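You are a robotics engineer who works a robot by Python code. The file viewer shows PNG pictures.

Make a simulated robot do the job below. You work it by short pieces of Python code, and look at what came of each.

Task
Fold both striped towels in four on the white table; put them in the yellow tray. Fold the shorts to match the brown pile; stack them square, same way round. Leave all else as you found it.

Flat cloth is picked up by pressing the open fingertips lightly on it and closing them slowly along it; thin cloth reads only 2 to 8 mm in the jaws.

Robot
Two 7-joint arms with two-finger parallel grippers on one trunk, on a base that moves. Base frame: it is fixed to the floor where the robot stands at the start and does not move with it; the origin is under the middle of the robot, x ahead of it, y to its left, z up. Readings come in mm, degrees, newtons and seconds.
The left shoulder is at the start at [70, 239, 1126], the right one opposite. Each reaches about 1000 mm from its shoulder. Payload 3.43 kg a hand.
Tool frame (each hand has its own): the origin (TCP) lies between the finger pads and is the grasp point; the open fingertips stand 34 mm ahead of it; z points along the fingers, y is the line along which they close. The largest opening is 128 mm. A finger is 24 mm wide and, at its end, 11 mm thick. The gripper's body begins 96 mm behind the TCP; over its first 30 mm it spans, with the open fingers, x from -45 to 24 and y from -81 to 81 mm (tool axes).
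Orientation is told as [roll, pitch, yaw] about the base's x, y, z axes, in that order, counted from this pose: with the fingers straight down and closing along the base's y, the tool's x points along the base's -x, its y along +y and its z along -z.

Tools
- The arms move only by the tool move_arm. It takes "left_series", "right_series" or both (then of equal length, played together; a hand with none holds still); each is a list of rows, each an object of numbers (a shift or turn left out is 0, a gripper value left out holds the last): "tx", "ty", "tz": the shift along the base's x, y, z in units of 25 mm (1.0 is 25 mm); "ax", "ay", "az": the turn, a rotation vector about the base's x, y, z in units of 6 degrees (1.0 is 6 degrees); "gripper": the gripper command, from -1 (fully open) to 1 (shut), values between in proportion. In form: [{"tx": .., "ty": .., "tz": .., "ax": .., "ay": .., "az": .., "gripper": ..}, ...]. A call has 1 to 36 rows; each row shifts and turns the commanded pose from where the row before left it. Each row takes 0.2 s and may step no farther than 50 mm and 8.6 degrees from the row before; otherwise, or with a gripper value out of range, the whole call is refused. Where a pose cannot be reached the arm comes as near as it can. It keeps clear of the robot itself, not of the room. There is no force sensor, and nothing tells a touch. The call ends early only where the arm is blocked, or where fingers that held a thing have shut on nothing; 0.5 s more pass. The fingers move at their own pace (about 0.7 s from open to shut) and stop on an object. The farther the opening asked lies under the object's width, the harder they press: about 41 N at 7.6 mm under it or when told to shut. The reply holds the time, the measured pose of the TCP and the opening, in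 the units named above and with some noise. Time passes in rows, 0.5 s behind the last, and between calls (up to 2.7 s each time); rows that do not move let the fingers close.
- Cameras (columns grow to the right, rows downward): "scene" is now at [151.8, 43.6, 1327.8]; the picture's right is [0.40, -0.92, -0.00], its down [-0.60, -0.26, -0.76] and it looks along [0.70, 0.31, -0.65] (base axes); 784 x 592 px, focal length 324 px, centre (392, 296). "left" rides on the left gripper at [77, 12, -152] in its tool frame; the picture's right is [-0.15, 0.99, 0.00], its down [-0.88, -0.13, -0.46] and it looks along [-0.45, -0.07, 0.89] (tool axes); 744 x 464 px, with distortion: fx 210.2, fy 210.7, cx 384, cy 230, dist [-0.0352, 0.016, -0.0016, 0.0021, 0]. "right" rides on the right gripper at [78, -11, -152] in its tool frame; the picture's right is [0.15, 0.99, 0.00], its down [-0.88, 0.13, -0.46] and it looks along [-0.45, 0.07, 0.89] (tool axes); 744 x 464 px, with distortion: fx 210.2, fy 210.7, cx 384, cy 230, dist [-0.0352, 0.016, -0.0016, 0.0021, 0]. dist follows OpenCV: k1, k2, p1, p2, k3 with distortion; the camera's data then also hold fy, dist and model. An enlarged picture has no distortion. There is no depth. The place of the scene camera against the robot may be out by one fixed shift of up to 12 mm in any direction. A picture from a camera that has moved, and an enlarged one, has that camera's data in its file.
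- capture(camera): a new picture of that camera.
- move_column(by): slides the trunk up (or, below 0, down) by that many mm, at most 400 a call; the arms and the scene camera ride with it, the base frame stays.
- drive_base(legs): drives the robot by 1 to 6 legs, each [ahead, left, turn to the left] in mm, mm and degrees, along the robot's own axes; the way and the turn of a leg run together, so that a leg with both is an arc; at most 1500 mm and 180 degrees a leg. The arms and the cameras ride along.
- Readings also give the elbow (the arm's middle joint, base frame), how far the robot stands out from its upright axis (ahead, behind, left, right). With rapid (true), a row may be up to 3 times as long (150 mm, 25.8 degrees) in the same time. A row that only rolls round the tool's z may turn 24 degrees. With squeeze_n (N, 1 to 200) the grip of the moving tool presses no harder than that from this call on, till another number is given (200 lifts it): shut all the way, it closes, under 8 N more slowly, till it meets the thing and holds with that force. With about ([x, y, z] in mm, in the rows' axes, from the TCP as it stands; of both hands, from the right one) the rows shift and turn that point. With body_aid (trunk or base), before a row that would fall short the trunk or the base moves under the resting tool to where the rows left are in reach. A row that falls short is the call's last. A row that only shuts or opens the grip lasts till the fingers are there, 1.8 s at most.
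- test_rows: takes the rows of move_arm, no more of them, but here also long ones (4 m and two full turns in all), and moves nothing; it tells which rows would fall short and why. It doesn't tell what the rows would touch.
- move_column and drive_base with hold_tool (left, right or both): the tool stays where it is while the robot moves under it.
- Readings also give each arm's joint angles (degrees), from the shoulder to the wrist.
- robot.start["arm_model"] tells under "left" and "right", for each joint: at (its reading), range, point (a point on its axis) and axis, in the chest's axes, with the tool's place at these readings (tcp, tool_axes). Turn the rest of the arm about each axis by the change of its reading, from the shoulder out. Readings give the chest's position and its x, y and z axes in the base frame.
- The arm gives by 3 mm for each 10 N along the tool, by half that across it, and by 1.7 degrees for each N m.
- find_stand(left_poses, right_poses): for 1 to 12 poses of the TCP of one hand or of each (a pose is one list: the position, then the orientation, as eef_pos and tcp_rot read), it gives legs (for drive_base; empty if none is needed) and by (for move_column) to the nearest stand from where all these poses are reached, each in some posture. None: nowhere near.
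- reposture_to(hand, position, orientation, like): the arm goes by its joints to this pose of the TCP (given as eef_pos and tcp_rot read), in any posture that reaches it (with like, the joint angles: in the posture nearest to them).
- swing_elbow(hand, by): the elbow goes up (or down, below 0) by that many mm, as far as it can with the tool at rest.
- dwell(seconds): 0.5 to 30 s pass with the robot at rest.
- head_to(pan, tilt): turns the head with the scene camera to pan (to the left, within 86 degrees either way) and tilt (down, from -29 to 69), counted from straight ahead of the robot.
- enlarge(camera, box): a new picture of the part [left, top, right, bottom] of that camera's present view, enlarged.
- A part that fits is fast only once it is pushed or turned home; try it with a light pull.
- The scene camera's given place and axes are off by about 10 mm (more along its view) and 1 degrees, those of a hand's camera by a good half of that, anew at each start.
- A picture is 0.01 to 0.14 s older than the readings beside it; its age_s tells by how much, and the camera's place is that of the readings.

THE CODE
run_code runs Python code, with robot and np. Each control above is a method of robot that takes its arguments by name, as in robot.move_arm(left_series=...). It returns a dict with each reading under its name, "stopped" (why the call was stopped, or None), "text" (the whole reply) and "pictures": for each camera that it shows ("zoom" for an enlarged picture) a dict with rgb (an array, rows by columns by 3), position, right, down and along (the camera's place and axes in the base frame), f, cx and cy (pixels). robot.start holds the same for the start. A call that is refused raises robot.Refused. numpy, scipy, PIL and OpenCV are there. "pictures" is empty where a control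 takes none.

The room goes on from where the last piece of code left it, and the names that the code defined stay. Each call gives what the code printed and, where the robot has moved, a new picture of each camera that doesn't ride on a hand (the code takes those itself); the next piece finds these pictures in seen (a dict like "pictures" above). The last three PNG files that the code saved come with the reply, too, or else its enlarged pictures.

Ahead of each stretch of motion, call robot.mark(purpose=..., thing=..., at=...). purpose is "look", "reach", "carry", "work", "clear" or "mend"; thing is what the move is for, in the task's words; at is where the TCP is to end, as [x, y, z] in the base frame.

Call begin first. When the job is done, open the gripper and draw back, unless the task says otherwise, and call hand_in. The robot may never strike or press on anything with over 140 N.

Request:
begin()

```text
The code runs in /workdir/runs/start0.
t: 0.0
left_eef_pos: [531.3, 366.3, 1031.7]
left_tcp_rot: [0.0, 0.0, 0.0]
left_width: 128.1
left_joint angles: [113.8, 61.0, -98.4, 110.6, -75.0, 97.6, -130.2]
left_elbow: [288.0, 599.0, 1217.0]
right_eef_pos: [514.2, -92.5, 965.8]
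right_tcp_rot: [0.1, 0.0, 0.3]
right_width: 128.1
right_joint angles: [94.7, 29.9, -83.1, 115.6, -82.6, 96.4, -93.9]
right_elbow: [456.0, -425.0, 1162.0]
trunk travel left (down, up): [-606.0, 334.0]
robot x, y, heading: [-0.4, 0.6, 0.3]
stands out: [590.0, 300.0, 680.0, 490.0]
chest position: [4.4, 1.1, 1125.7]
chest axes: [[1.0, 0.0, -0.0039], [0.0, 1.0, -0.001], [0.0039, 0.001, 1.0]]
head pan, tilt: [23.6, 40.3]
at 0 s; pictures: scene
```

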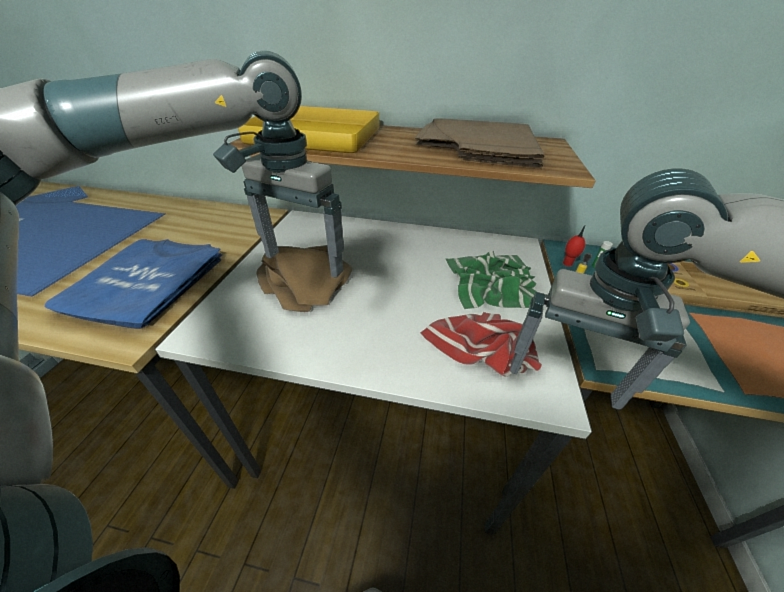

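```python
import numpy as np, cv2, json
from PIL import Image
print(robot.start.keys())
print({k:(v if k!='rgb' else v.shape) for k,v in robot.start['pictures']['scene'].items()})
print(robot.start['arm_model'])
def save(p,name):
    Image.fromarray(p['rgb']).save(name)
r=robot.capture(camera='left'); L0=r['pictures']['left']; save(L0,'l0.png')
r=robot.capture(camera='right'); R0=r['pictures']['right']; save(R0,'r0.png')
r=robot.enlarge(camera='scene', box=[380,90,620,200]); Z=r['pictures']['zoom']; save(Z,'z0.png')
print({k:(v if k!='rgb' else v.shape) for k,v in Z.items()})
print({k:(v if k!='rgb' else v.shape) for k,v in L0.items()})
```

```text
dict_keys(['stopped', 'text', 't', 'left_eef_pos', 'left_tcp_rot', 'left_width', 'left_joint angles', 'left_elbow', 'right_eef_pos', 'right_tcp_rot', 'right_width', 'right_joint angles', 'right_elbow', 'trunk travel left (down, up)', 'robot x, y, heading', 'stands out', 'chest position', 'chest axes', 'head pan, tilt', 'pictures', 'arm_model'])
{'position': array([ 151.8,   43.6, 1327.8]), 'right': array([ 4.011e-01, -9.160e-01, -7.000e-04]), 'down': array([-0.5954, -0.2602, -0.7601]), 'along': array([ 0.6961,  0.3053, -0.6498]), 'f': 324.0, 'cx': 392.0, 'cy': 296.0, 'age_s': 0.045, 'rgb': (592, 784, 3)}
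{'left': {'at': [113.84, 61.02, -98.38, 110.59, -74.98, 97.58, -130.25], 'range': [[-66.0, 170.0], [-23.0, 147.0], [-147.0, 147.0], [2.0, 144.0], [-164.0, 164.0], [-115.0, 115.0], [-172.0, 172.0]], 'point': [[65.6, 162.2, 0.8], [65.6, 238.3, 0.9], [122.4, 350.7, 26.4], [282.8, 597.3, 93.1], [375.0, 537.1, 116.2], [521.4, 363.9, 147.3], [521.8, 364.0, 92.3]], 'axis': [[0.0, -1.0, -0.001], [-0.4079, -0.0009, 0.913], [-0.4424, -0.8746, -0.1985], [0.2871, 0.0716, -0.9552], [-0.6397, 0.7565, -0.1356], [0.763, 0.6464, 0.0064], [-0.0073, -0.0013, 1.0]], 'slides': [False, False, False, False, False, False, False], 'tcp': [523.1, 364.2, -88.7], 'tool_axes': [[-1.0, -0.0004, -0.0073], [-0.0004, 1.0, 0.0013], [0.0073, 0.0013, -1.0]]}, 'right': {'at': [94.7, 29.94, -83.15, 115.61, -82.57, 96.36, -93.93], 'range': [[-66.0, 170.0], [-23.0, 147.0], [-147.0, 147.0], [2.0, 144.0], [-164.0, 164.0], [-115.0, 115.0], [-172.0, 172.0]], 'point': [[65.6, -164.4, 0.5], [65.6, -240.6, 0.4], [176.5, -304.7, 9.9], [451.2, -426.3, 37.3], [490.2, -322.1, 54.1], [504.5, -95.1, 80.3], [505.0, -95.0, 25.3]], 'axis': [[0.0, -1.0, -0.001], [0.0858, 0.001, -0.9963], [0.8634, -0.4991, 0.0739], [-0.1445, -0.1043, 0.984], [0.0627, 0.9915, 0.1143], [-0.9979, 0.0641, -0.0083], [0.0085, 0.0031, -1.0]], 'slides': [False, False, False, False, False, False, False], 'tcp': [506.6, -94.4, -155.7], 'tool_axes': [[-1.0, -0.0045, -0.0086], [-0.0045, 1.0, 0.003], [0.0085, 0.0031, -1.0]]}}
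{'position': array([ 151.8,   43.6, 1327.8]), 'right': array([ 4.011e-01, -9.160e-01, -7.000e-04]), 'down': array([-0.5954, -0.2602, -0.7601]), 'along': array([ 0.6961,  0.3053, -0.6498]), 'f': 1058.5, 'cx': 39.2, 'cy': 789.3, 'age_s': 0.045, 'rgb': (592, 784, 3)}
{'position': array([ 453.3,  378.6, 1183.3]), 'right': array([ 1.453e-01,  9.894e-01, -5.000e-04]), 'down': array([ 0.8812, -0.1293,  0.4548]), 'along': array([ 0.4499, -0.0665, -0.8906]), 'f': 210.2, 'cx': 384.0, 'cy': 230.0, 'fy': 210.7, 'dist': array([-0.0352,  0.016 , -0.0016,  0.0021,  0.    ]), 'model': 'radial', 'age_s': 0.033, 'rgb': (464, 744, 3)}
at 0 s; pictures: l0.png, r0.png, z0.png
```

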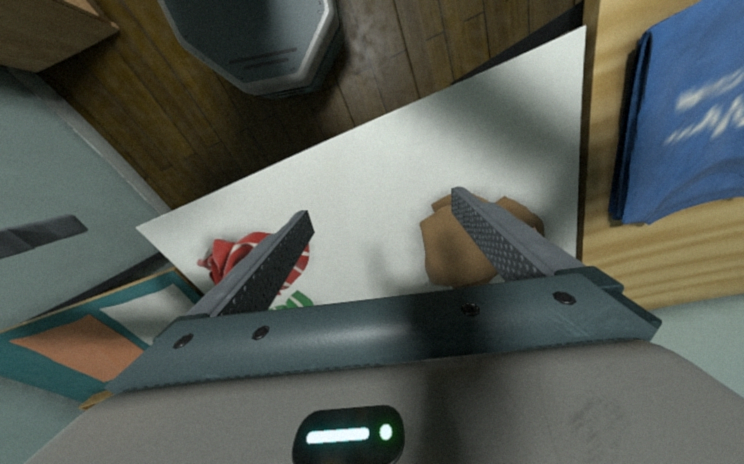

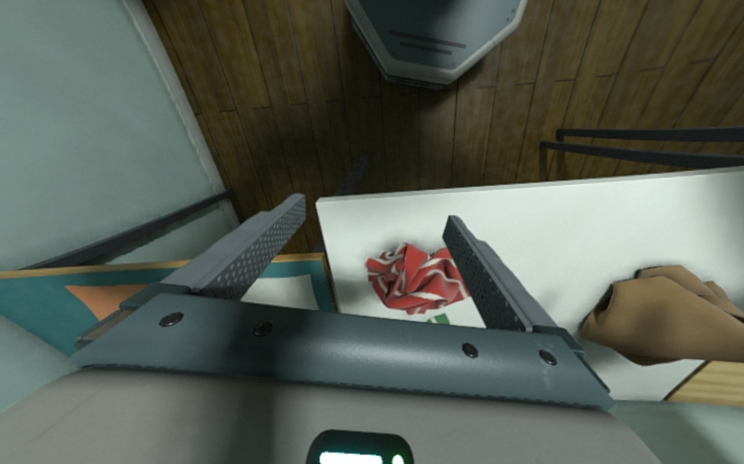

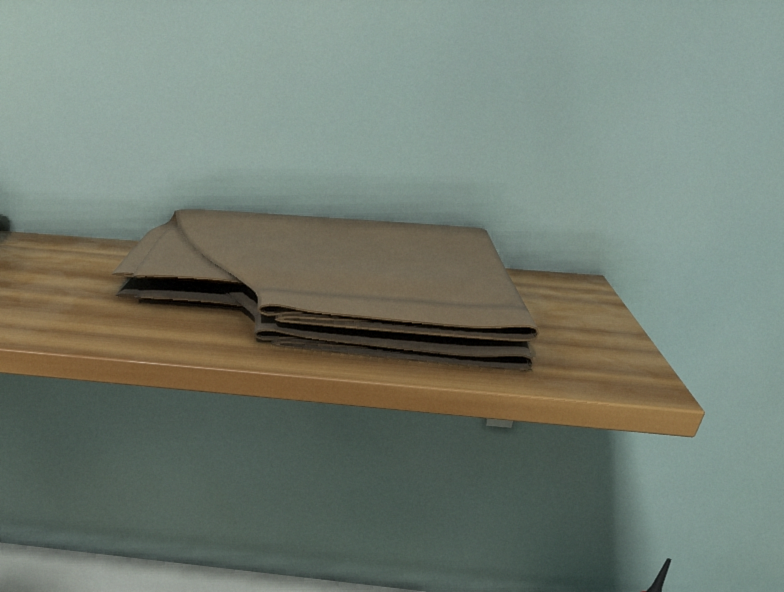

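```python
def zoom(box,name,cam='scene'):
    r=robot.enlarge(camera=cam, box=box); Z=r['pictures']['zoom']; save(Z,name); return Z
Zp=zoom([405,100,555,180],'z0.png')
Zs=zoom([235,220,375,326],'z1.png')
Zt=zoom([400,235,570,390],'z2.png')
```

```text
at 0 s; pictures: z0.png, z1.png, z2.png
```

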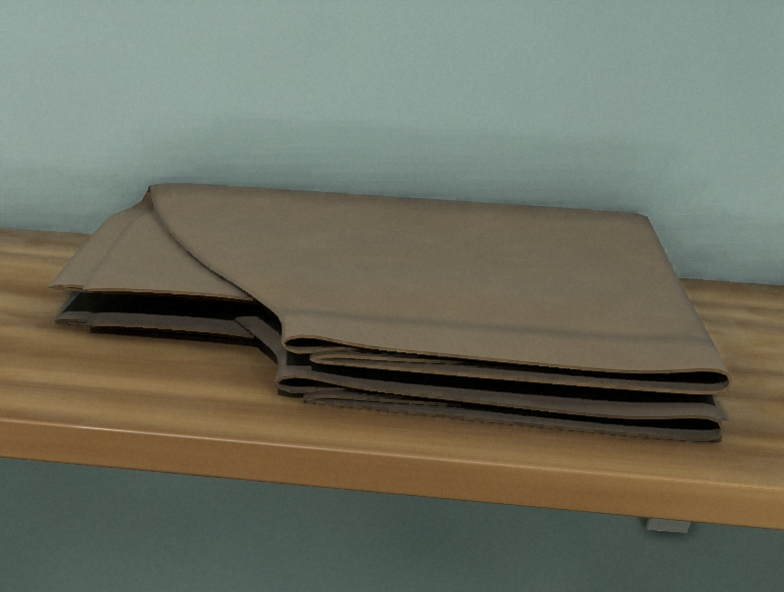

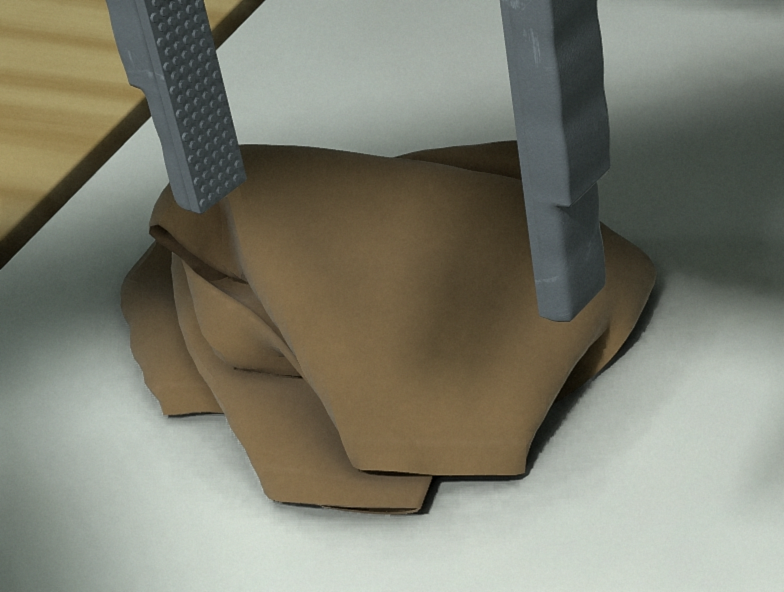

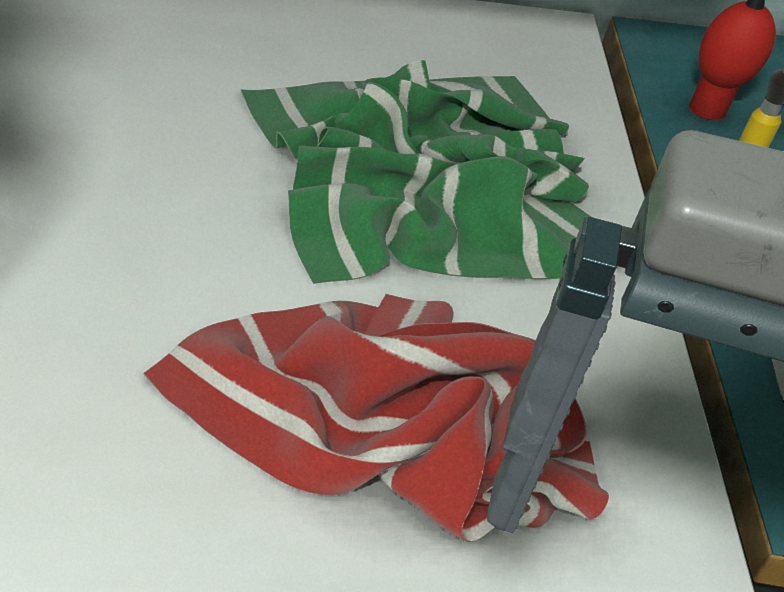

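```python
S0=robot.start['pictures']['scene']
def ray(p,u,v):
    if 'dist' in p and p.get('dist') is not None:
        K=np.array([[p['f'],0,p['cx']],[0,p.get('fy',p['f']),p['cy']],[0,0,1]])
        x,y=cv2.undistortPoints(np.array([[[u,v]]],float),K,np.array(p['dist']))[0,0]
    else:
        x,y=(u-p['cx'])/p['f'],(v-p['cy'])/p['f']
    d=np.array(p['right'])*x+np.array(p['down'])*y+np.array(p['along'])
    return np.array(p['position'],float),d/np.linalg.norm(d)
def onz(p,u,v,z):
    o,d=ray(p,u,v); return o+d*(z-o[2])/d[2]
def tri(*obs):
    A=np.zeros((3,3));b=np.zeros(3);R=[]
    for p,u,v in obs:
        o,d=ray(p,u,v);M=np.eye(3)-np.outer(d,d);A+=M;b+=M@o;R.append((o,M))
    X=np.linalg.solve(A,b)
    return X.round(1),[round(float(np.linalg.norm(M@(X-o))),1) for o,M in R]
def proj(p,X):
    X=np.atleast_2d(np.array(X,float))-np.array(p['position'])
    c=np.stack([X@np.array(p['right']),X@np.array(p['down']),X@np.array(p['along'])],1)
    K=np.array([[p['f'],0,p['cx']],[0,p.get('fy',p['f']),p['cy']],[0,0,1]])
    d=np.array(p['dist']) if p.get('dist') is not None else np.zeros(5)
    return cv2.projectPoints(c,np.zeros(3),np.zeros(3),K,d)[0][:,0]
print(tri((S0,590,432),(R0,318,202),(L0,137,229)))
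print(tri((S0,157,348),(L0,584,27)))
print(tri((S0,590,432),(R0,318,202)))
print(tri((R0,318,202),(L0,137,229)))
for z in [700,720,740,760]:
    print(z,[onz(S0,u,v,z).round() for u,v in [(157,348),(590,432),(539,238),(291,210)]])
```

```text
(array([ 570. , -186.4,  770.6]), [23.6, 12.5, 12.4])
(array([370.9, 684.6, 786.7]), [7.4, 7.4])
(array([ 620.1, -215.4,  667.7]), [11.4, 11.4])
(array([ 576.5, -197.8,  774.3]), [1.9, 1.9])
700 [array([404., 799., 700.]), array([ 600., -192.,  700.]), array([1354.,  -34.,  700.]), array([1174.,  969.,  700.])]
720 [array([396., 775., 720.]), array([ 585., -184.,  720.]), array([1316.,  -32.,  720.]), array([1141.,  939.,  720.])]
740 [array([388., 751., 740.]), array([ 571., -177.,  740.]), array([1278.,  -29.,  740.]), array([1109.,  910.,  740.])]
760 [array([380., 727., 760.]), array([ 557., -169.,  760.]), array([1239.,  -27.,  760.]), array([1076.,  880.,  760.])]
at 0 s; pictures: none, as the robot has not moved
```

```python
Za=zoom([530,390,650,480],'z0.png')
Zb=zoom([110,305,230,395],'z1.png')
Zc=zoom([280,170,380,240],'z2.png','right')
```

```text
at 0 s; pictures: z0.png, z1.png, z2.png
```

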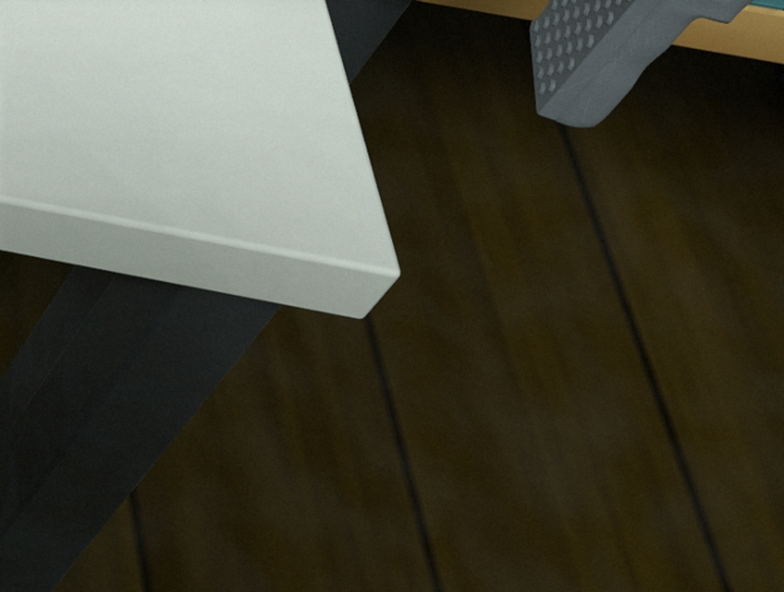

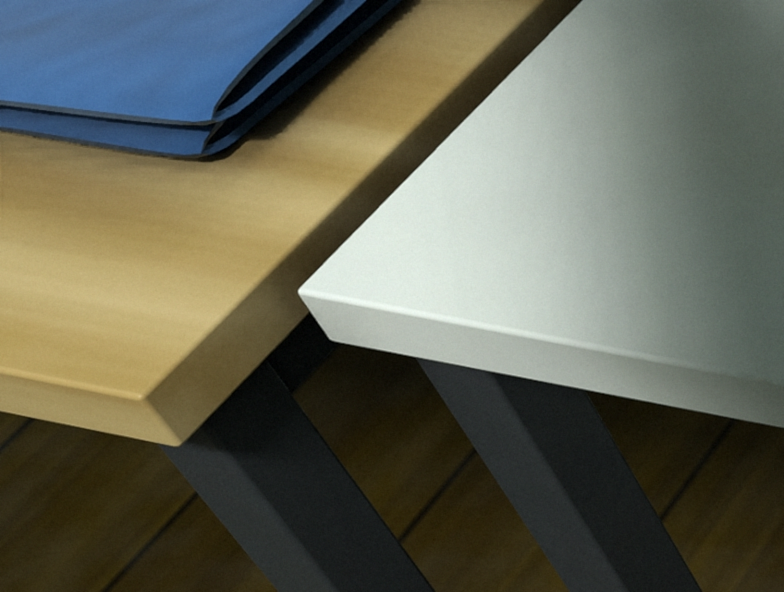

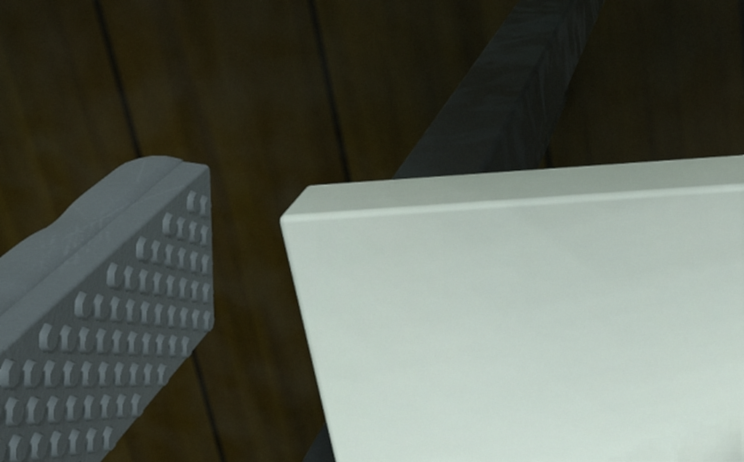

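```python
Zd=zoom([100,195,200,265],'z0.png','left')
Ze=zoom([530,0,630,70],'z1.png','left')
Zf=zoom([220,80,400,190],'z2.png')
```

```text
at 0 s; pictures: z0.png, z1.png, z2.png
```

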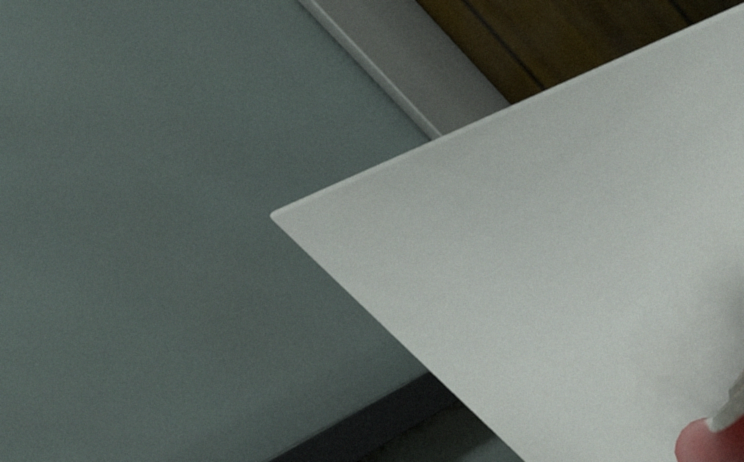

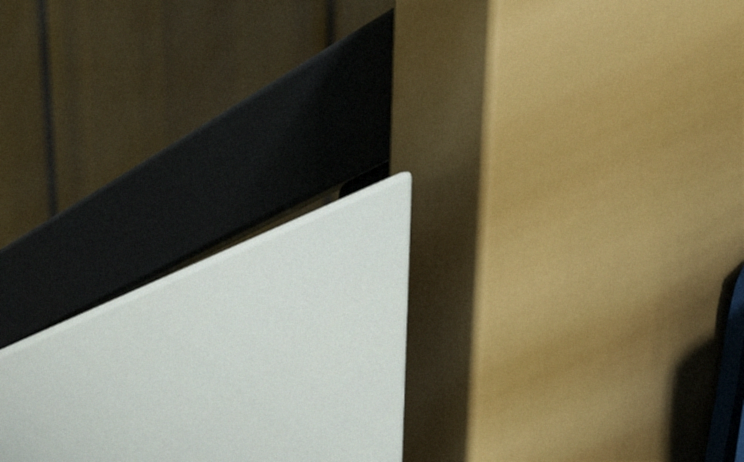

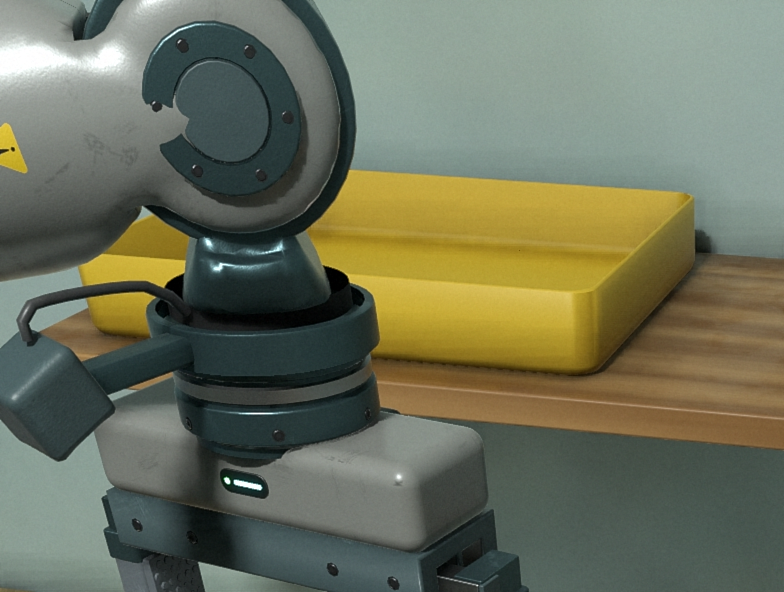

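```python
print(tri((Za,400,272),(Zc,281,219),(Zd,271,215)))
print(tri((Zc,281,219),(Zd,271,215)))
print(tri((Zb,299,292),(Ze,411,173)))
from scipy.spatial.transform import Rotation as Rot
R0m=np.diag([-1.,1,-1])
def Rtool(rpy): return Rot.from_euler('xyz',rpy,degrees=True).as_matrix()@R0m
def toolpts(pos,rpy,pts): return np.array(pos)+np.array(pts,float)@Rtool(rpy).T
st=robot.start
pts=[[sx*12,sy*64,34] for sy in (-1,1) for sx in (-1,1)]
for h in ('left','right'):
    P=toolpts(st[h+'_eef_pos'],st[h+'_tcp_rot'],pts)
    print(h,P.round(),proj(S0,P).round(1))
print('Za',proj(Za,toolpts(st['right_eef_pos'],st['right_tcp_rot'],pts)).round())
print('Zs',proj(Zs,toolpts(st['left_eef_pos'],st['left_tcp_rot'],pts)).round())
print('Zt',proj(Zt,toolpts(st['right_eef_pos'],st['right_tcp_rot'],pts)).round())
print('Zc',proj(Zc,toolpts(st['right_eef_pos'],st['right_tcp_rot'],pts)).round())
print('R0',proj(R0,toolpts(st['right_eef_pos'],st['right_tcp_rot'],pts)).round())
print('L0',proj(L0,toolpts(st['left_eef_pos'],st['left_tcp_rot'],pts)).round())
```

```text
(array([ 569.8, -188.4,  771.4]), [23.0, 14.6, 9.2])
(array([ 576.3, -201.2,  773.2]), [1.2, 1.2])
(array([369.2, 690.8, 781.2]), [6.9, 6.9])
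left [[543. 302. 998.]
 [519. 302. 998.]
 [543. 430. 998.]
 [519. 430. 998.]] [[346.4 267.7]
 [339.3 275.2]
 [286.5 251.7]
 [278.2 258.3]]
right [[ 527. -156.  932.]
 [ 503. -157.  932.]
 [ 526.  -28.  932.]
 [ 502.  -29.  932.]] [[628.5 388.1]
 [630.5 402.2]
 [533.4 359.4]
 [531.9 371.3]]
Za [[ 644.  -10.]
 [ 657.   82.]
 [  22. -198.]
 [  12. -120.]]
Zs [[623. 266.]
 [584. 308.]
 [289. 177.]
 [243. 214.]]
Zt [[940. 585.]
 [948. 639.]
 [577. 475.]
 [571. 520.]]
Zc [[ 282.  307.]
 [ 282.  149.]
 [1129.  420.]
 [1175.  275.]]
R0 [[316. 216.]
 [316. 193.]
 [445. 234.]
 [452. 212.]]
L0 [[322. 235.]
 [315. 213.]
 [451. 218.]
 [451. 194.]]
at 0 s; pictures: none, as the robot has not moved
```

```python
A=np.array([576.3,-201.2,773]);B=onz(Ze,411,173,773); print(B, np.linalg.norm(A-B))
el=(B-A)/np.linalg.norm(B-A); ea=np.array([el[1],-el[0],0]); print(np.degrees(np.arctan2(ea[1],ea[0])))
C=(A+B)/2; print(C)
def T(X): X=np.array(X)-C; return np.array([X@ea,X@el,X[...,2]+773]).round()
for n,(u,v) in dict(nl=(157,348),nr=(590,432),fr=(539,238),fl=(291,210),shorts=(303,277),red=(485,342),green=(490,280)).items():
    print(n,T(onz(S0,u,v,773)))
for z in (1000,1050,1080,1100,1130):
    print(z,[T(onz(S0,u,v,z)) for u,v in [(595,180),(565,139),(310,153),(383,125)]])
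print(onz(R0,420,88,0),onz(R0,420,80,200))
```

```text
[371.73668512 689.4384784  773.        ] 913.8287853836977
12.935439596849447
[474.01834256 244.1192392  773.        ]
nl [  8. 477. 773.]
nr [ -20. -415.  773.]
fr [ 661. -428.  773.]
fl [704. 471. 773.]
shorts [313. 261. 773.]
red [ 160. -239.  773.]
green [ 397. -259.  773.]
1000 [array([ 588., -497., 1000.]), array([ 985., -501., 1000.]), array([ 665.,  339., 1000.]), array([1063.,  183., 1000.])]
1050 [array([ 443., -440., 1050.]), array([ 780., -443., 1050.]), array([ 509.,  269., 1050.]), array([ 846.,  137., 1050.])]
1080 [array([ 357., -406., 1080.]), array([ 657., -409., 1080.]), array([ 415.,  227., 1080.]), array([ 716.,  108., 1080.])]
1100 [array([ 299., -383., 1100.]), array([ 575., -386., 1100.]), array([ 353.,  198., 1100.]), array([ 629.,   90., 1100.])]
1130 [array([ 212., -349., 1130.]), array([ 452., -351., 1130.]), array([ 259.,  156., 1130.]), array([ 499.,   62., 1130.])]
[275.25301592  34.94795336   0.        ] [280.39361795   4.50069121 200.        ]
at 0 s; pictures: none, as the robot has not moved
```

```python
tgt=C[:2]-310*ea[:2]; th=np.radians(12.9-0.3)
d=tgt-np.array([-0.4,0.6]); a=-(th/2+np.radians(0.3))
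leg=np.array([[np.cos(a),-np.sin(a)],[np.sin(a),np.cos(a)]])@d/np.sinc(th/2/np.pi)
print(tgt,leg)
robot.mark(purpose='reach',thing='white table with the towels and shorts',at=[610,650,1230])
r=robot.move_column(by=200); print(r['text'])
r=robot.drive_base(legs=[[float(leg[0]),float(leg[1]),12.6]]); print(r['text'])
r=robot.head_to(pan=0,tilt=48); print(r['text'])
```

```text
[171.88523763 174.72480927] [191.54260595 153.47794701]
t: 3.1
left_eef_pos: [532.0, 366.9, 1230.7]
left_tcp_rot: [-0.1, 0.1, 0.0]
left_width: 128.1
left_joint angles: [113.8, 61.1, -98.4, 110.6, -74.9, 97.6, -130.3]
left_elbow: [287.0, 599.0, 1416.0]
right_eef_pos: [514.4, -92.2, 1165.0]
right_tcp_rot: [0.0, 0.0, 0.2]
right_width: 128.1
right_joint angles: [94.7, 29.9, -83.1, 115.7, -82.5, 96.4, -93.8]
right_elbow: [456.0, -425.0, 1361.0]
trunk travel left (down, up): [-806.0, 134.0]
robot x, y, heading: [-0.4, 0.6, 0.3]
stands out: [590.0, 300.0, 680.0, 490.0]
chest position: [5.5, 1.4, 1324.8]
chest axes: [[1.0, 0.0, -0.0042], [0.0, 1.0, -0.001], [0.0042, 0.001, 1.0]]
head pan, tilt: [23.6, 40.3]
t: 5.7
left_eef_pos: [610.7, 647.5, 1232.2]
left_tcp_rot: [-0.1, 0.0, 12.6]
left_width: 128.1
left_joint angles: [113.9, 61.1, -98.3, 110.6, -74.9, 97.7, -130.3]
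left_elbow: [322.0, 822.0, 1416.0]
right_eef_pos: [693.6, 195.8, 1166.1]
right_tcp_rot: [0.0, 0.0, 12.8]
right_width: 128.1
right_joint angles: [94.8, 29.9, -83.1, 115.7, -82.4, 96.5, -93.8]
right_elbow: [710.0, -141.0, 1361.0]
trunk travel left (down, up): [-805.0, 135.0]
robot x, y, heading: [171.7, 171.3, 12.8]
stands out: [590.0, 300.0, 680.0, 490.0]
chest position: [176.5, 176.3, 1324.9]
chest axes: [[0.976, 0.2179, -0.0034], [-0.2179, 0.976, -0.0005], [0.0032, 0.0012, 1.0]]
head pan, tilt: [23.6, 40.3]
t: 7.0
left_eef_pos: [611.3, 648.5, 1231.5]
left_tcp_rot: [-0.1, 0.1, 12.6]
left_width: 128.1
left_joint angles: [113.9, 61.1, -98.3, 110.6, -74.9, 97.7, -130.3]
left_elbow: [322.0, 822.0, 1416.0]
right_eef_pos: [694.1, 196.8, 1165.8]
right_tcp_rot: [0.0, 0.0, 12.8]
right_width: 128.1
right_joint angles: [94.7, 29.9, -83.1, 115.7, -82.4, 96.5, -93.8]
right_elbow: [710.0, -141.0, 1361.0]
trunk travel left (down, up): [-805.0, 135.0]
robot x, y, heading: [171.7, 171.3, 12.8]
stands out: [590.0, 300.0, 680.0, 490.0]
chest position: [177.1, 177.1, 1324.9]
chest axes: [[0.976, 0.2179, -0.0039], [-0.2179, 0.976, -0.001], [0.0036, 0.0018, 1.0]]
head pan, tilt: [-0.1, 47.9]
at 7 s; pictures: scene
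```

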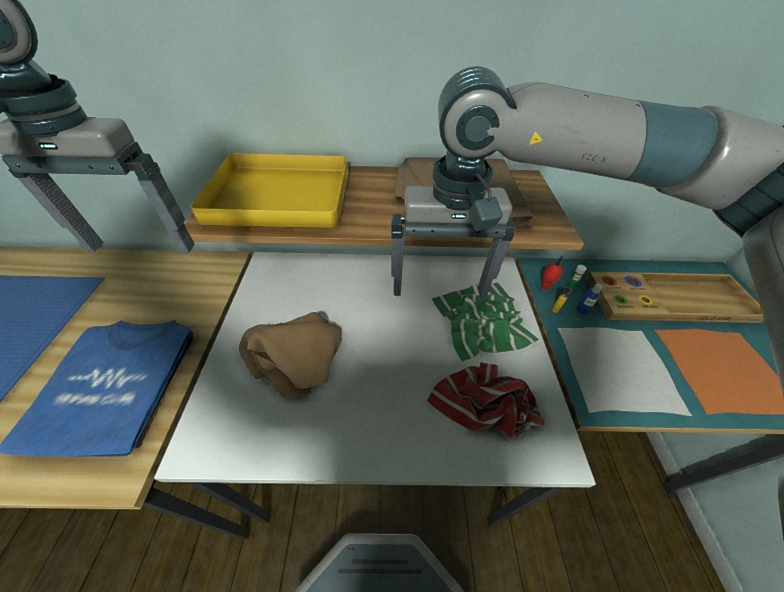

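```python
S1=seen['scene']; st1=r
print({k:(v if k!='rgb' else v.shape) for k,v in S1.items()})
L1=robot.capture(camera='left')['pictures']['left']; R1=robot.capture(camera='right')['pictures']['right']
def big(p,name,s=2): Image.fromarray(p['rgb']).resize((p['rgb'].shape[1]*s,p['rgb'].shape[0]*s),Image.LANCZOS).save(name)
big(L1,'l.png');big(R1,'r.png');big(S1,'s.png')
```

```text
{'position': array([ 321.2,  209.3, 1513.5]), 'right': array([ 0.2165, -0.9763,  0.001 ]), 'down': array([-0.7271, -0.1619, -0.6672]), 'along': array([ 0.6515,  0.1437, -0.7449]), 'f': 324.0, 'cx': 392.0, 'cy': 296.0, 'age_s': 0.053, 'rgb': (592, 784, 3)}
at 7 s; pictures: l.png, r.png, s.png
```

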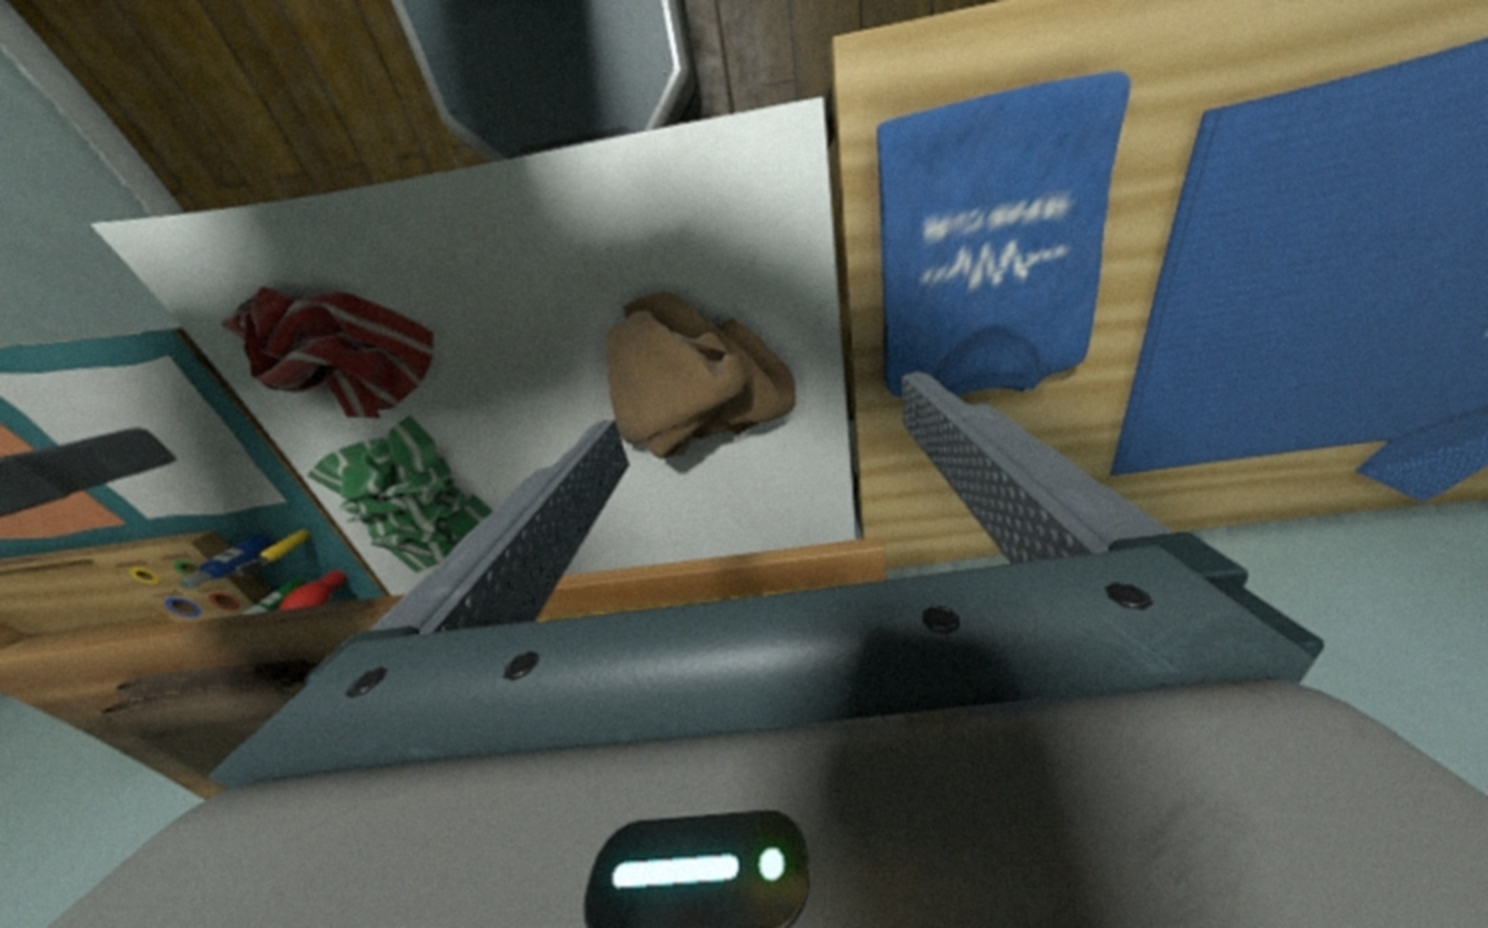

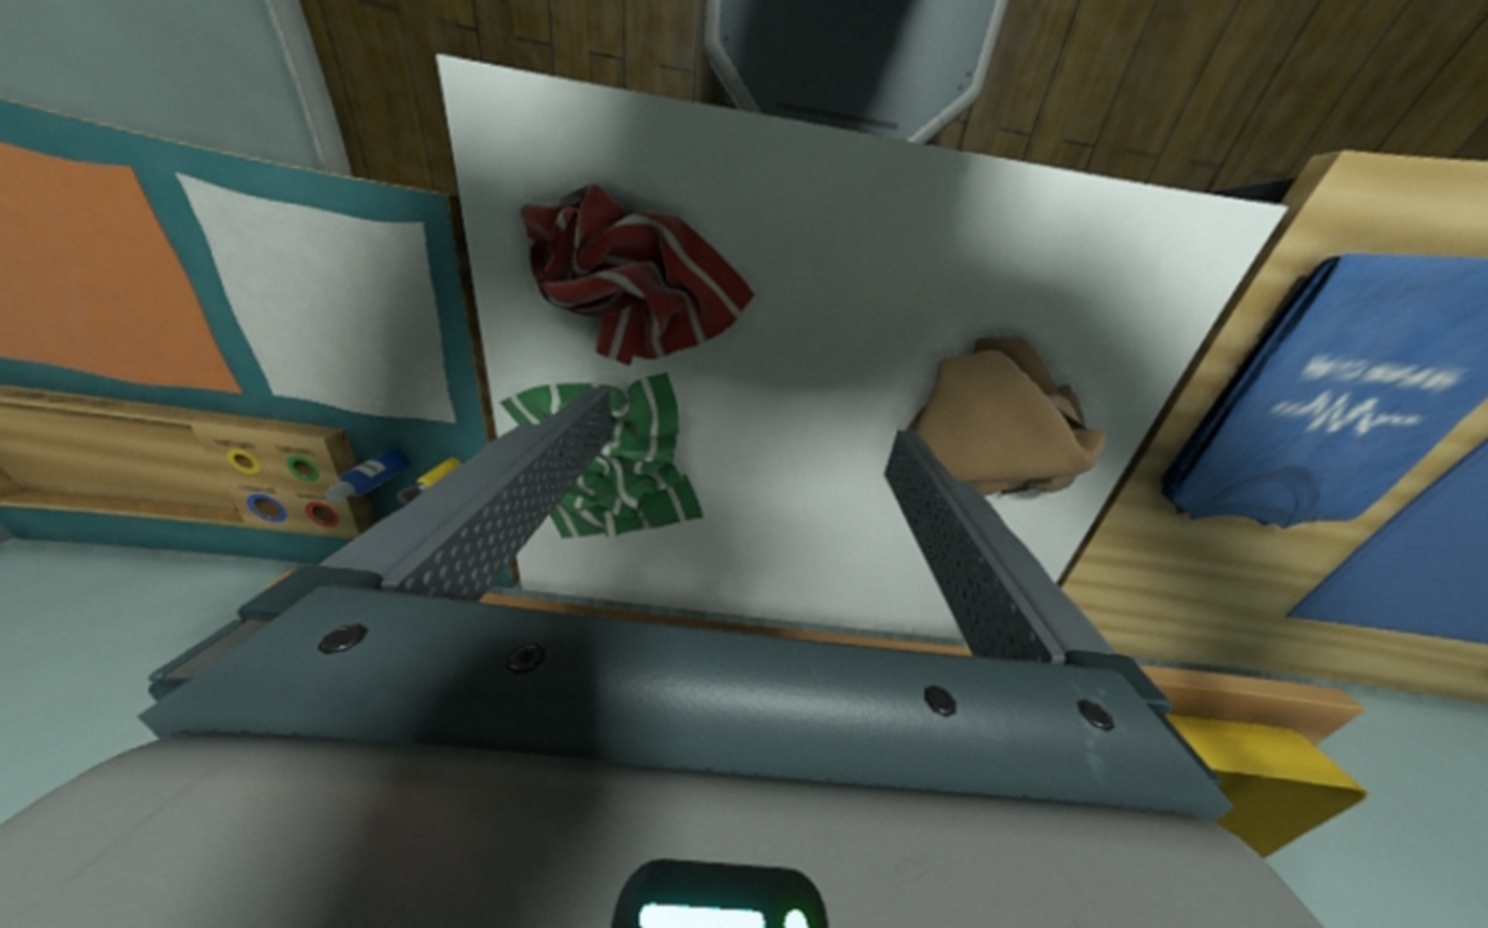

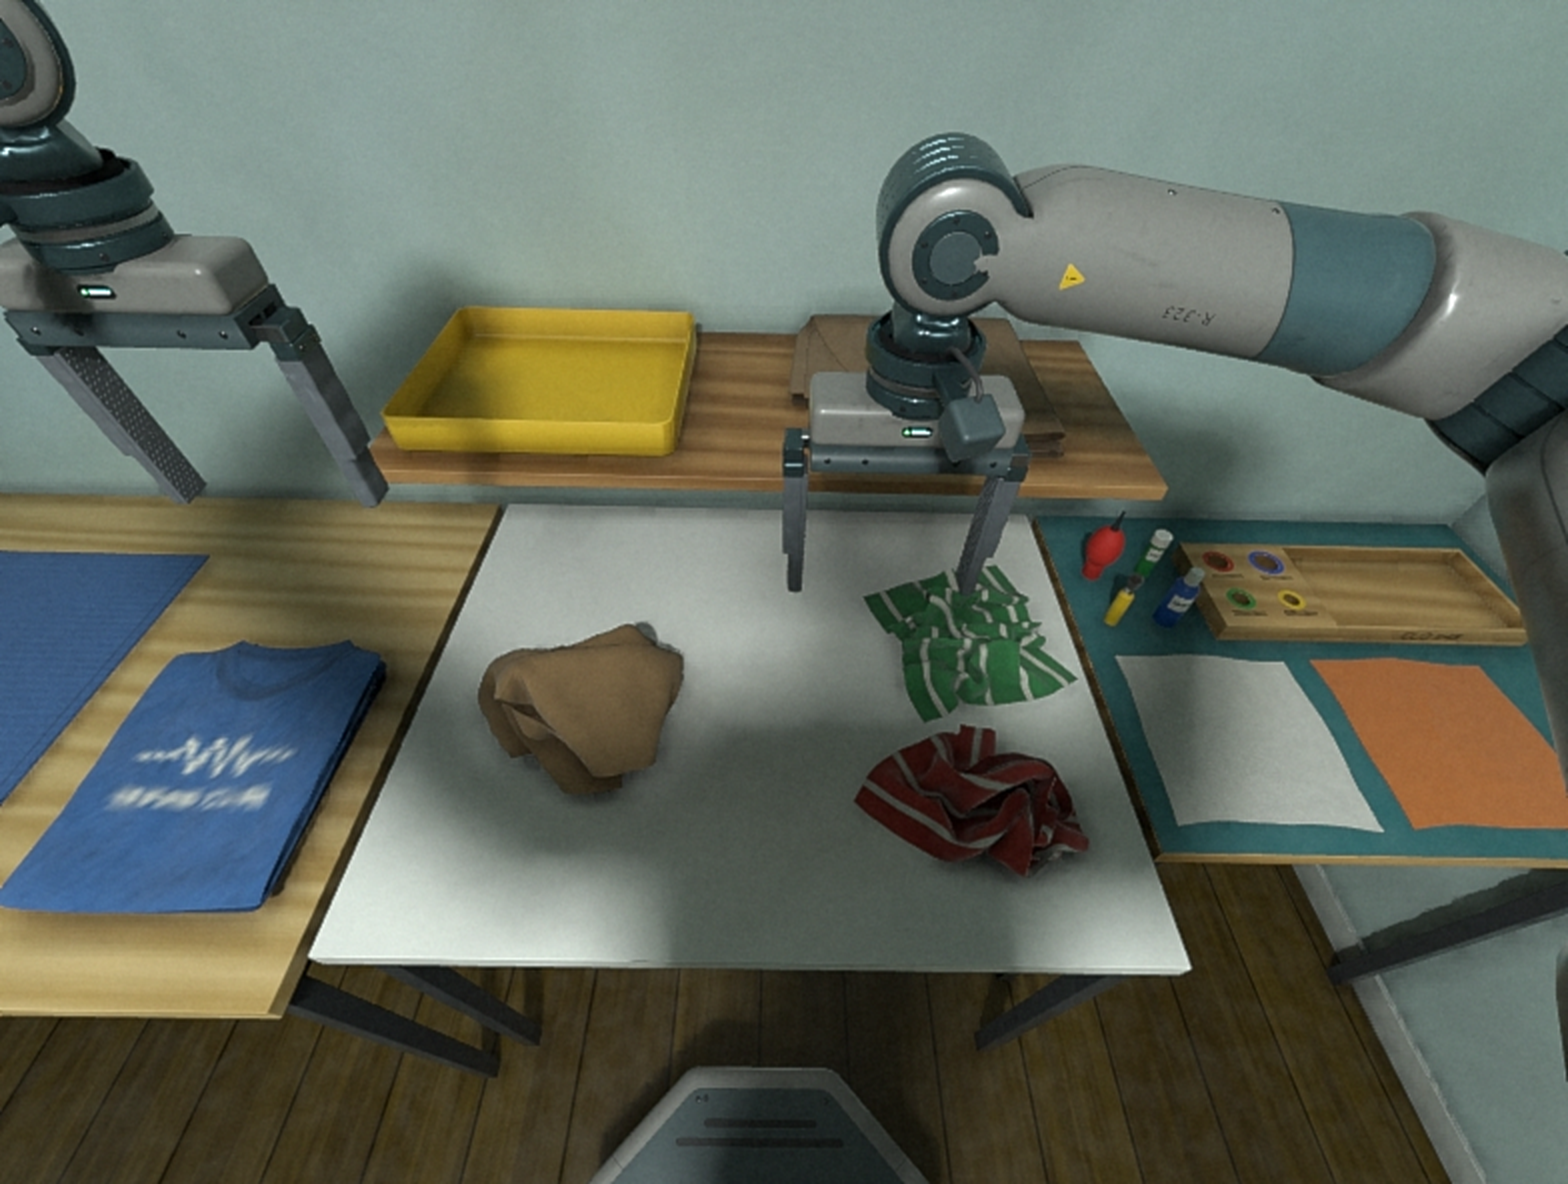

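```python
Zg=zoom([380,200,520,306],'z0.png')
Zh=zoom([70,170,210,276],'z1.png')
Zi=zoom([280,170,480,270],'z2.png','right')
```

```text
at 7 s; pictures: z0.png, z1.png, z2.png
```

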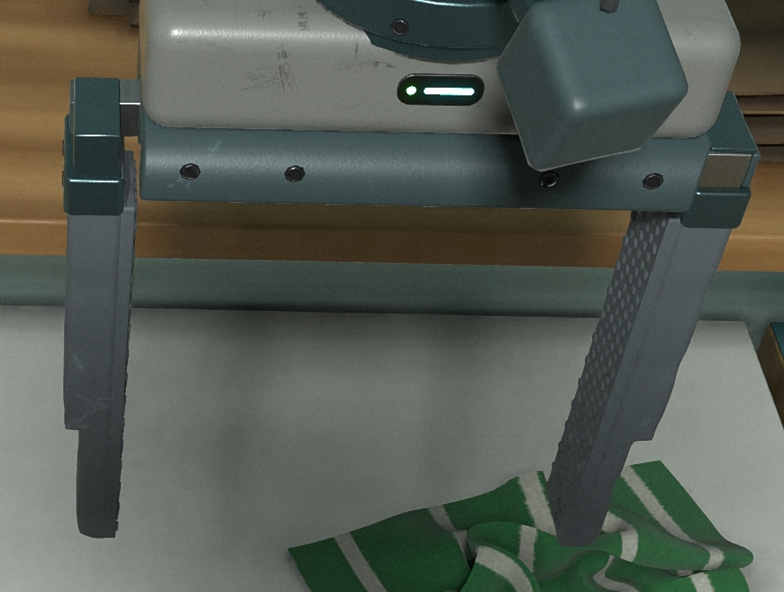

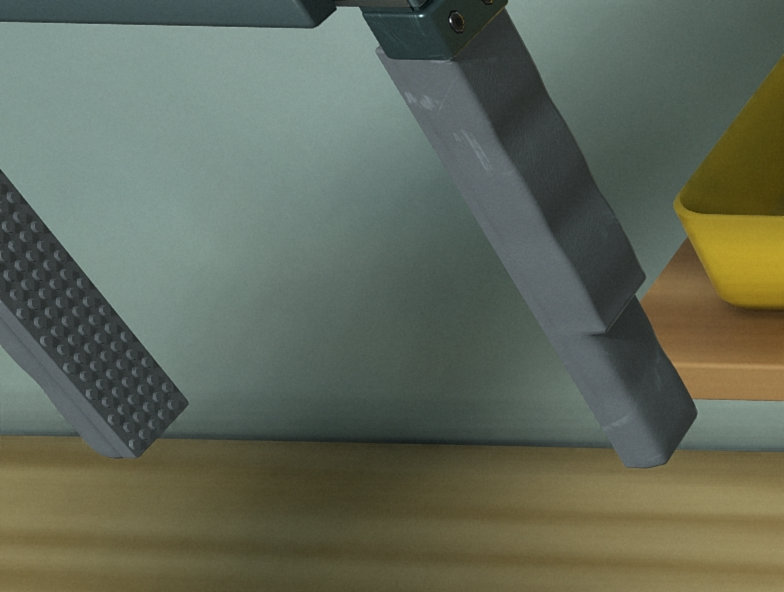

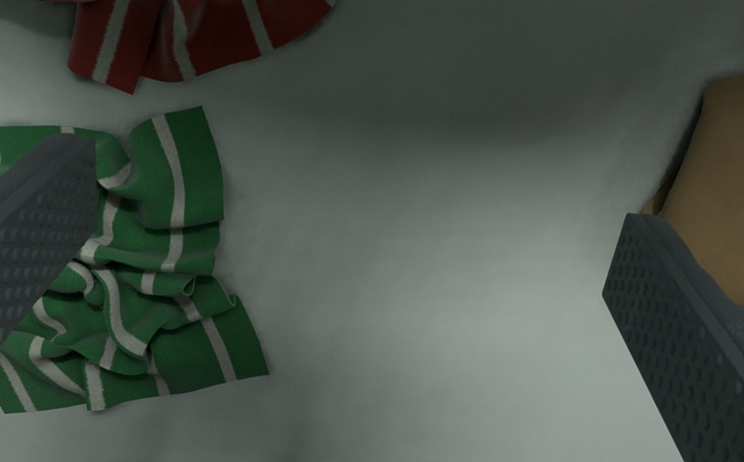

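```python
from scipy.optimize import least_squares
for p in (S0,Z,Zp,Zs,Zt,Za,Zb,Zf): p['cam']='scene'; p['hd']=0.3
for p in (S1,Zg,Zh): p['cam']='scene'; p['hd']=12.8
for p in (L0,Zd,Ze,L1): p['cam']='left'
for p in (R0,Zc,R1,Zi): p['cam']='right'
CAL={'scene':np.zeros(9),'left':np.zeros(6),'right':np.zeros(6)}
def corr(p,cal=None):
    c=(cal or CAL)[p['cam']]
    M=np.stack([p['right'],p['down'],p['along']],1)
    U,_,Vt=np.linalg.svd(M); M=U@Vt
    M2=M@Rot.from_rotvec(np.radians(c[:3])).as_matrix()
    pos=np.array(p['position'])+M@c[3:6]
    if p['cam']=='scene': pos=pos+Rot.from_euler('z',p.get('hd',12.8),degrees=True).apply(c[6:9])
    q=dict(p); q.update(position=pos,right=M2[:,0],down=M2[:,1],along=M2[:,2]); return q
h=lambda p,u,v:(p,u/2,v/2,0.7)
z=lambda p,u,v:(p,u,v,2.5)
o=lambda p,u,v:(p,u,v,1.0)
OBS={
'NR':[z(Za,400,272),z(Zc,281,219),z(Zd,271,215),h(S1,1191,969),h(L1,92,223),h(R1,438,55)],
'NL':[z(Zb,299,292),z(Ze,411,173),h(S1,309,958),h(L1,823,97),h(R1,1287,207)],
'FL':[o(S0,291,210),h(S1,506,504)],
'FR':[o(S0,539,238),h(S1,1031,516)],
'red':[z(Zt,144,374),h(S1,855,799),h(R1,754,294)],
'gFL':[z(Zt,242,90),z(Zg,288,549),z(Zi,269,374)],
'gNL':[z(Zt,314,282),h(S1,924,720),z(Zi,202,106),h(L1,412,418)],
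'gNR':[h(S1,1077,679),h(R1,500,402),h(L1,309,474)],
'gFR':[z(Zt,515,77),z(Zg,661,461),z(Zi,4,413)],
'p1':[h(S1,1115,656),h(R1,455,422),h(L1,286,503)],
'p2':[h(S1,1177,825),h(R1,424,223),h(L1,170,356)],
'p3':[h(S1,1384,832),h(R1,176,172)],
'p4':[h(S1,1284,662),h(R1,272,393),h(L1,148,518)],
'shR':[z(Z,704,412),h(S1,1168,489)],
'shL':[h(L1,886,577),h(R1,1364,707)],
'trayFL':[h(S1,385,415),h(R1,1366,793),z(Zf,79,262)],
'trayFR':[h(S1,672,423),z(Zf,590,292)],
'trayBR':[h(S1,694,314),z(Zf,692,194)],
'wood':[z(Zb,143,398),h(S1,277,1015),h(L1,834,38),h(R1,1340,151)],
'blue':[h(S1,209,556),h(L1,1112,474),h(R1,1287,616),o(S0,165,214)],
}
FO=[(Zg,st1,'right',1,1,116,537),(Zg,st1,'right',1,-1,559,546),(Zh,st1,'left',1,1,136,458),(Zh,st1,'left',-1,1,189,404),(Zh,st1,'left',1,-1,626,466),
(Zi,st1,'right',1,-1,95,141),(Zi,st1,'right',-1,-1,97,229),(Zi,st1,'right',1,1,627,214),(Zi,st1,'right',-1,1,602,294),
(Zc,st,'right',1,-1,209,166),(Zc,st,'right',-1,-1,213,329),
(L1,st1,'left',1,-1,307.5,210.5),(L1,st1,'left',-1,-1,314.5,232),(L1,st1,'left',1,1,451.5,188),(L1,st1,'left',-1,1,451.5,212),
(Zs,st,'left',1,1,199,213),(Zs,st,'left',-1,1,246,180),(Zs,st,'left',1,-1,541,319),(Za,st,'right',1,-1,537,112),(Za,st,'right',-1,-1,531,27)]
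def runBA():
    global CAL,PTS
    names=list(OBS)
    X0=np.concatenate([np.zeros(22)]+[tri(*[(corr(a[0]),a[1],a[2]) for a in OBS[n]])[0] for n in names])
    def res(x,show=False):
        cal={'scene':x[:9],'left':x[9:15],'right':x[15:21]}; out=[]; cache={}
        def cc(p):
            if id(p) not in cache: cache[id(p)]=corr(p,cal)
            return cache[id(p)]
        for i,n in enumerate(names):
            X=x[22+3*i:25+3*i]; e=[(proj(cc(p),X)[0]-[u,v])/s for p,u,v,s in OBS[n]]; out+=e
            if show: print(n,X.round(1),np.round([np.linalg.norm(k) for k in e],1))
        for p,s_,hh,sx,sy,u,v in FO:
            X=toolpts(s_[hh+'_eef_pos'],s_[hh+'_tcp_rot'],[[12*sx,sy*(64+x[21]),34]])
            e=(proj(cc(p),X)[0]-[u,v])/(p['f']/np.linalg.norm(X[0]-p['position'])*1.0); out.append(e)
            if show: print('f',p['cam'],hh,e.round(1))
        out+= [x[0:3]/0.8,x[3:6]/np.array([7,7,12]),x[6:9]/6,x[9:12]/0.5,x[12:15]/5,x[15:18]/0.5,x[18:21]/5,[x[21]/1.5]]
        zz=[x[22+3*names.index(n)+2] for n in ('NR','NL','FL','FR')]; out.append((np.array(zz)-np.mean(zz))/0.5)
        return np.concatenate(out)
    s=least_squares(res,X0,loss='soft_l1',x_scale='jac'); res(s.x,True)
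    CAL={'scene':s.x[:9],'left':s.x[9:15],'right':s.x[15:21]}; PTS={n:s.x[22+3*i:25+3*i] for i,n in enumerate(names)}
    print({k:v.round(2) for k,v in CAL.items()},s.x[21],s.cost)
runBA()
```

```text
NR [ 577.5 -197.9  760.5] [0.4 0.1 0.1 0.7 0.7 1. ]
NL [377.6 700.7 760.5] [0.2 0.2 0.5 0.7 0.3]
FL [1077.1  862.5  760.5] [0.4 0.2]
FR [1278.   -49.7  760.5] [1.3 0.6]
red [674.4 176.2 765.1] [0.7 1.4 0.4]
gFL [1009.7  214.1  763.8] [0.4 0.2 0.1]
gNL [810.2 101.5 759.4] [0.4 0.9 1.7 0.9]
gNR [ 929. -106.  762.] [0.3 0.5 1. ]
gFR [1135.4    8.8  761. ] [0.1 0.  0.1]
p1 [ 982.5 -162.6  766.2] [0.5 0.6 1. ]
p2 [ 736.7 -208.6  763.6] [0.4 0.1 0.4]
p3 [ 786.3 -453.9  762.7] [0.1 0. ]
p4 [1032.5 -406.4  763.2] [0.4 0.8 0.4]
shR [ 952.7  -90.5 1085.4] [0.2 0.2]
shL [ 768.4  767.3 1083.9] [18.8  2.3]
trayFL [ 807.5  733.9 1130.7] [0.3 0.4 4.5]
trayFR [ 870.3  439.1 1130.9] [0.2 0.2]
trayBR [1112.9  494.8 1131.7] [0.3 0.3]
wood [325.7 705.8 759.6] [0.9 6.5 1.  0.5]
blue [ 837.8 1250.9  765.2] [0.5 1.  0.3 0.1]
f scene right [-0.4  0.2]
f scene right [ 0.4 -0.4]
f scene left [-0.1  0.3]
f scene left [ 0.2 -0.8]
f scene left [0.3 0.6]
f right right [ 0.1 -0.8]
f right right [0.3 0.1]
f right right [ 0.2 -0.9]
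f right right [0.  0.2]
f right right [-0.2  0.1]
f right right [-0. -0.]
f left left [-0.3 -0.8]
f left left [0.5 1. ]
f left left [0. 0.]
f left left [0.3 1.4]
f scene left [0.3 0.9]
f scene left [ 0.4 -0.1]
f scene left [-0.4 -0.1]
f scene right [0.3 0.4]
f scene right [-0.4 -1. ]
{'scene': array([ 0.05,  0.64, -1.11,  6.25, -0.26, -9.86,  4.67, -2.  ,  1.77]), 'left': array([0.38, 0.2 , 0.48, 1.97, 3.9 , 9.64]), 'right': array([ 0.25, -0.48,  0.19,  8.13, -2.6 ,  7.34])} 1.0148079793776554 49.03175976085636
at 7 s; pictures: none, as the robot has not moved
```

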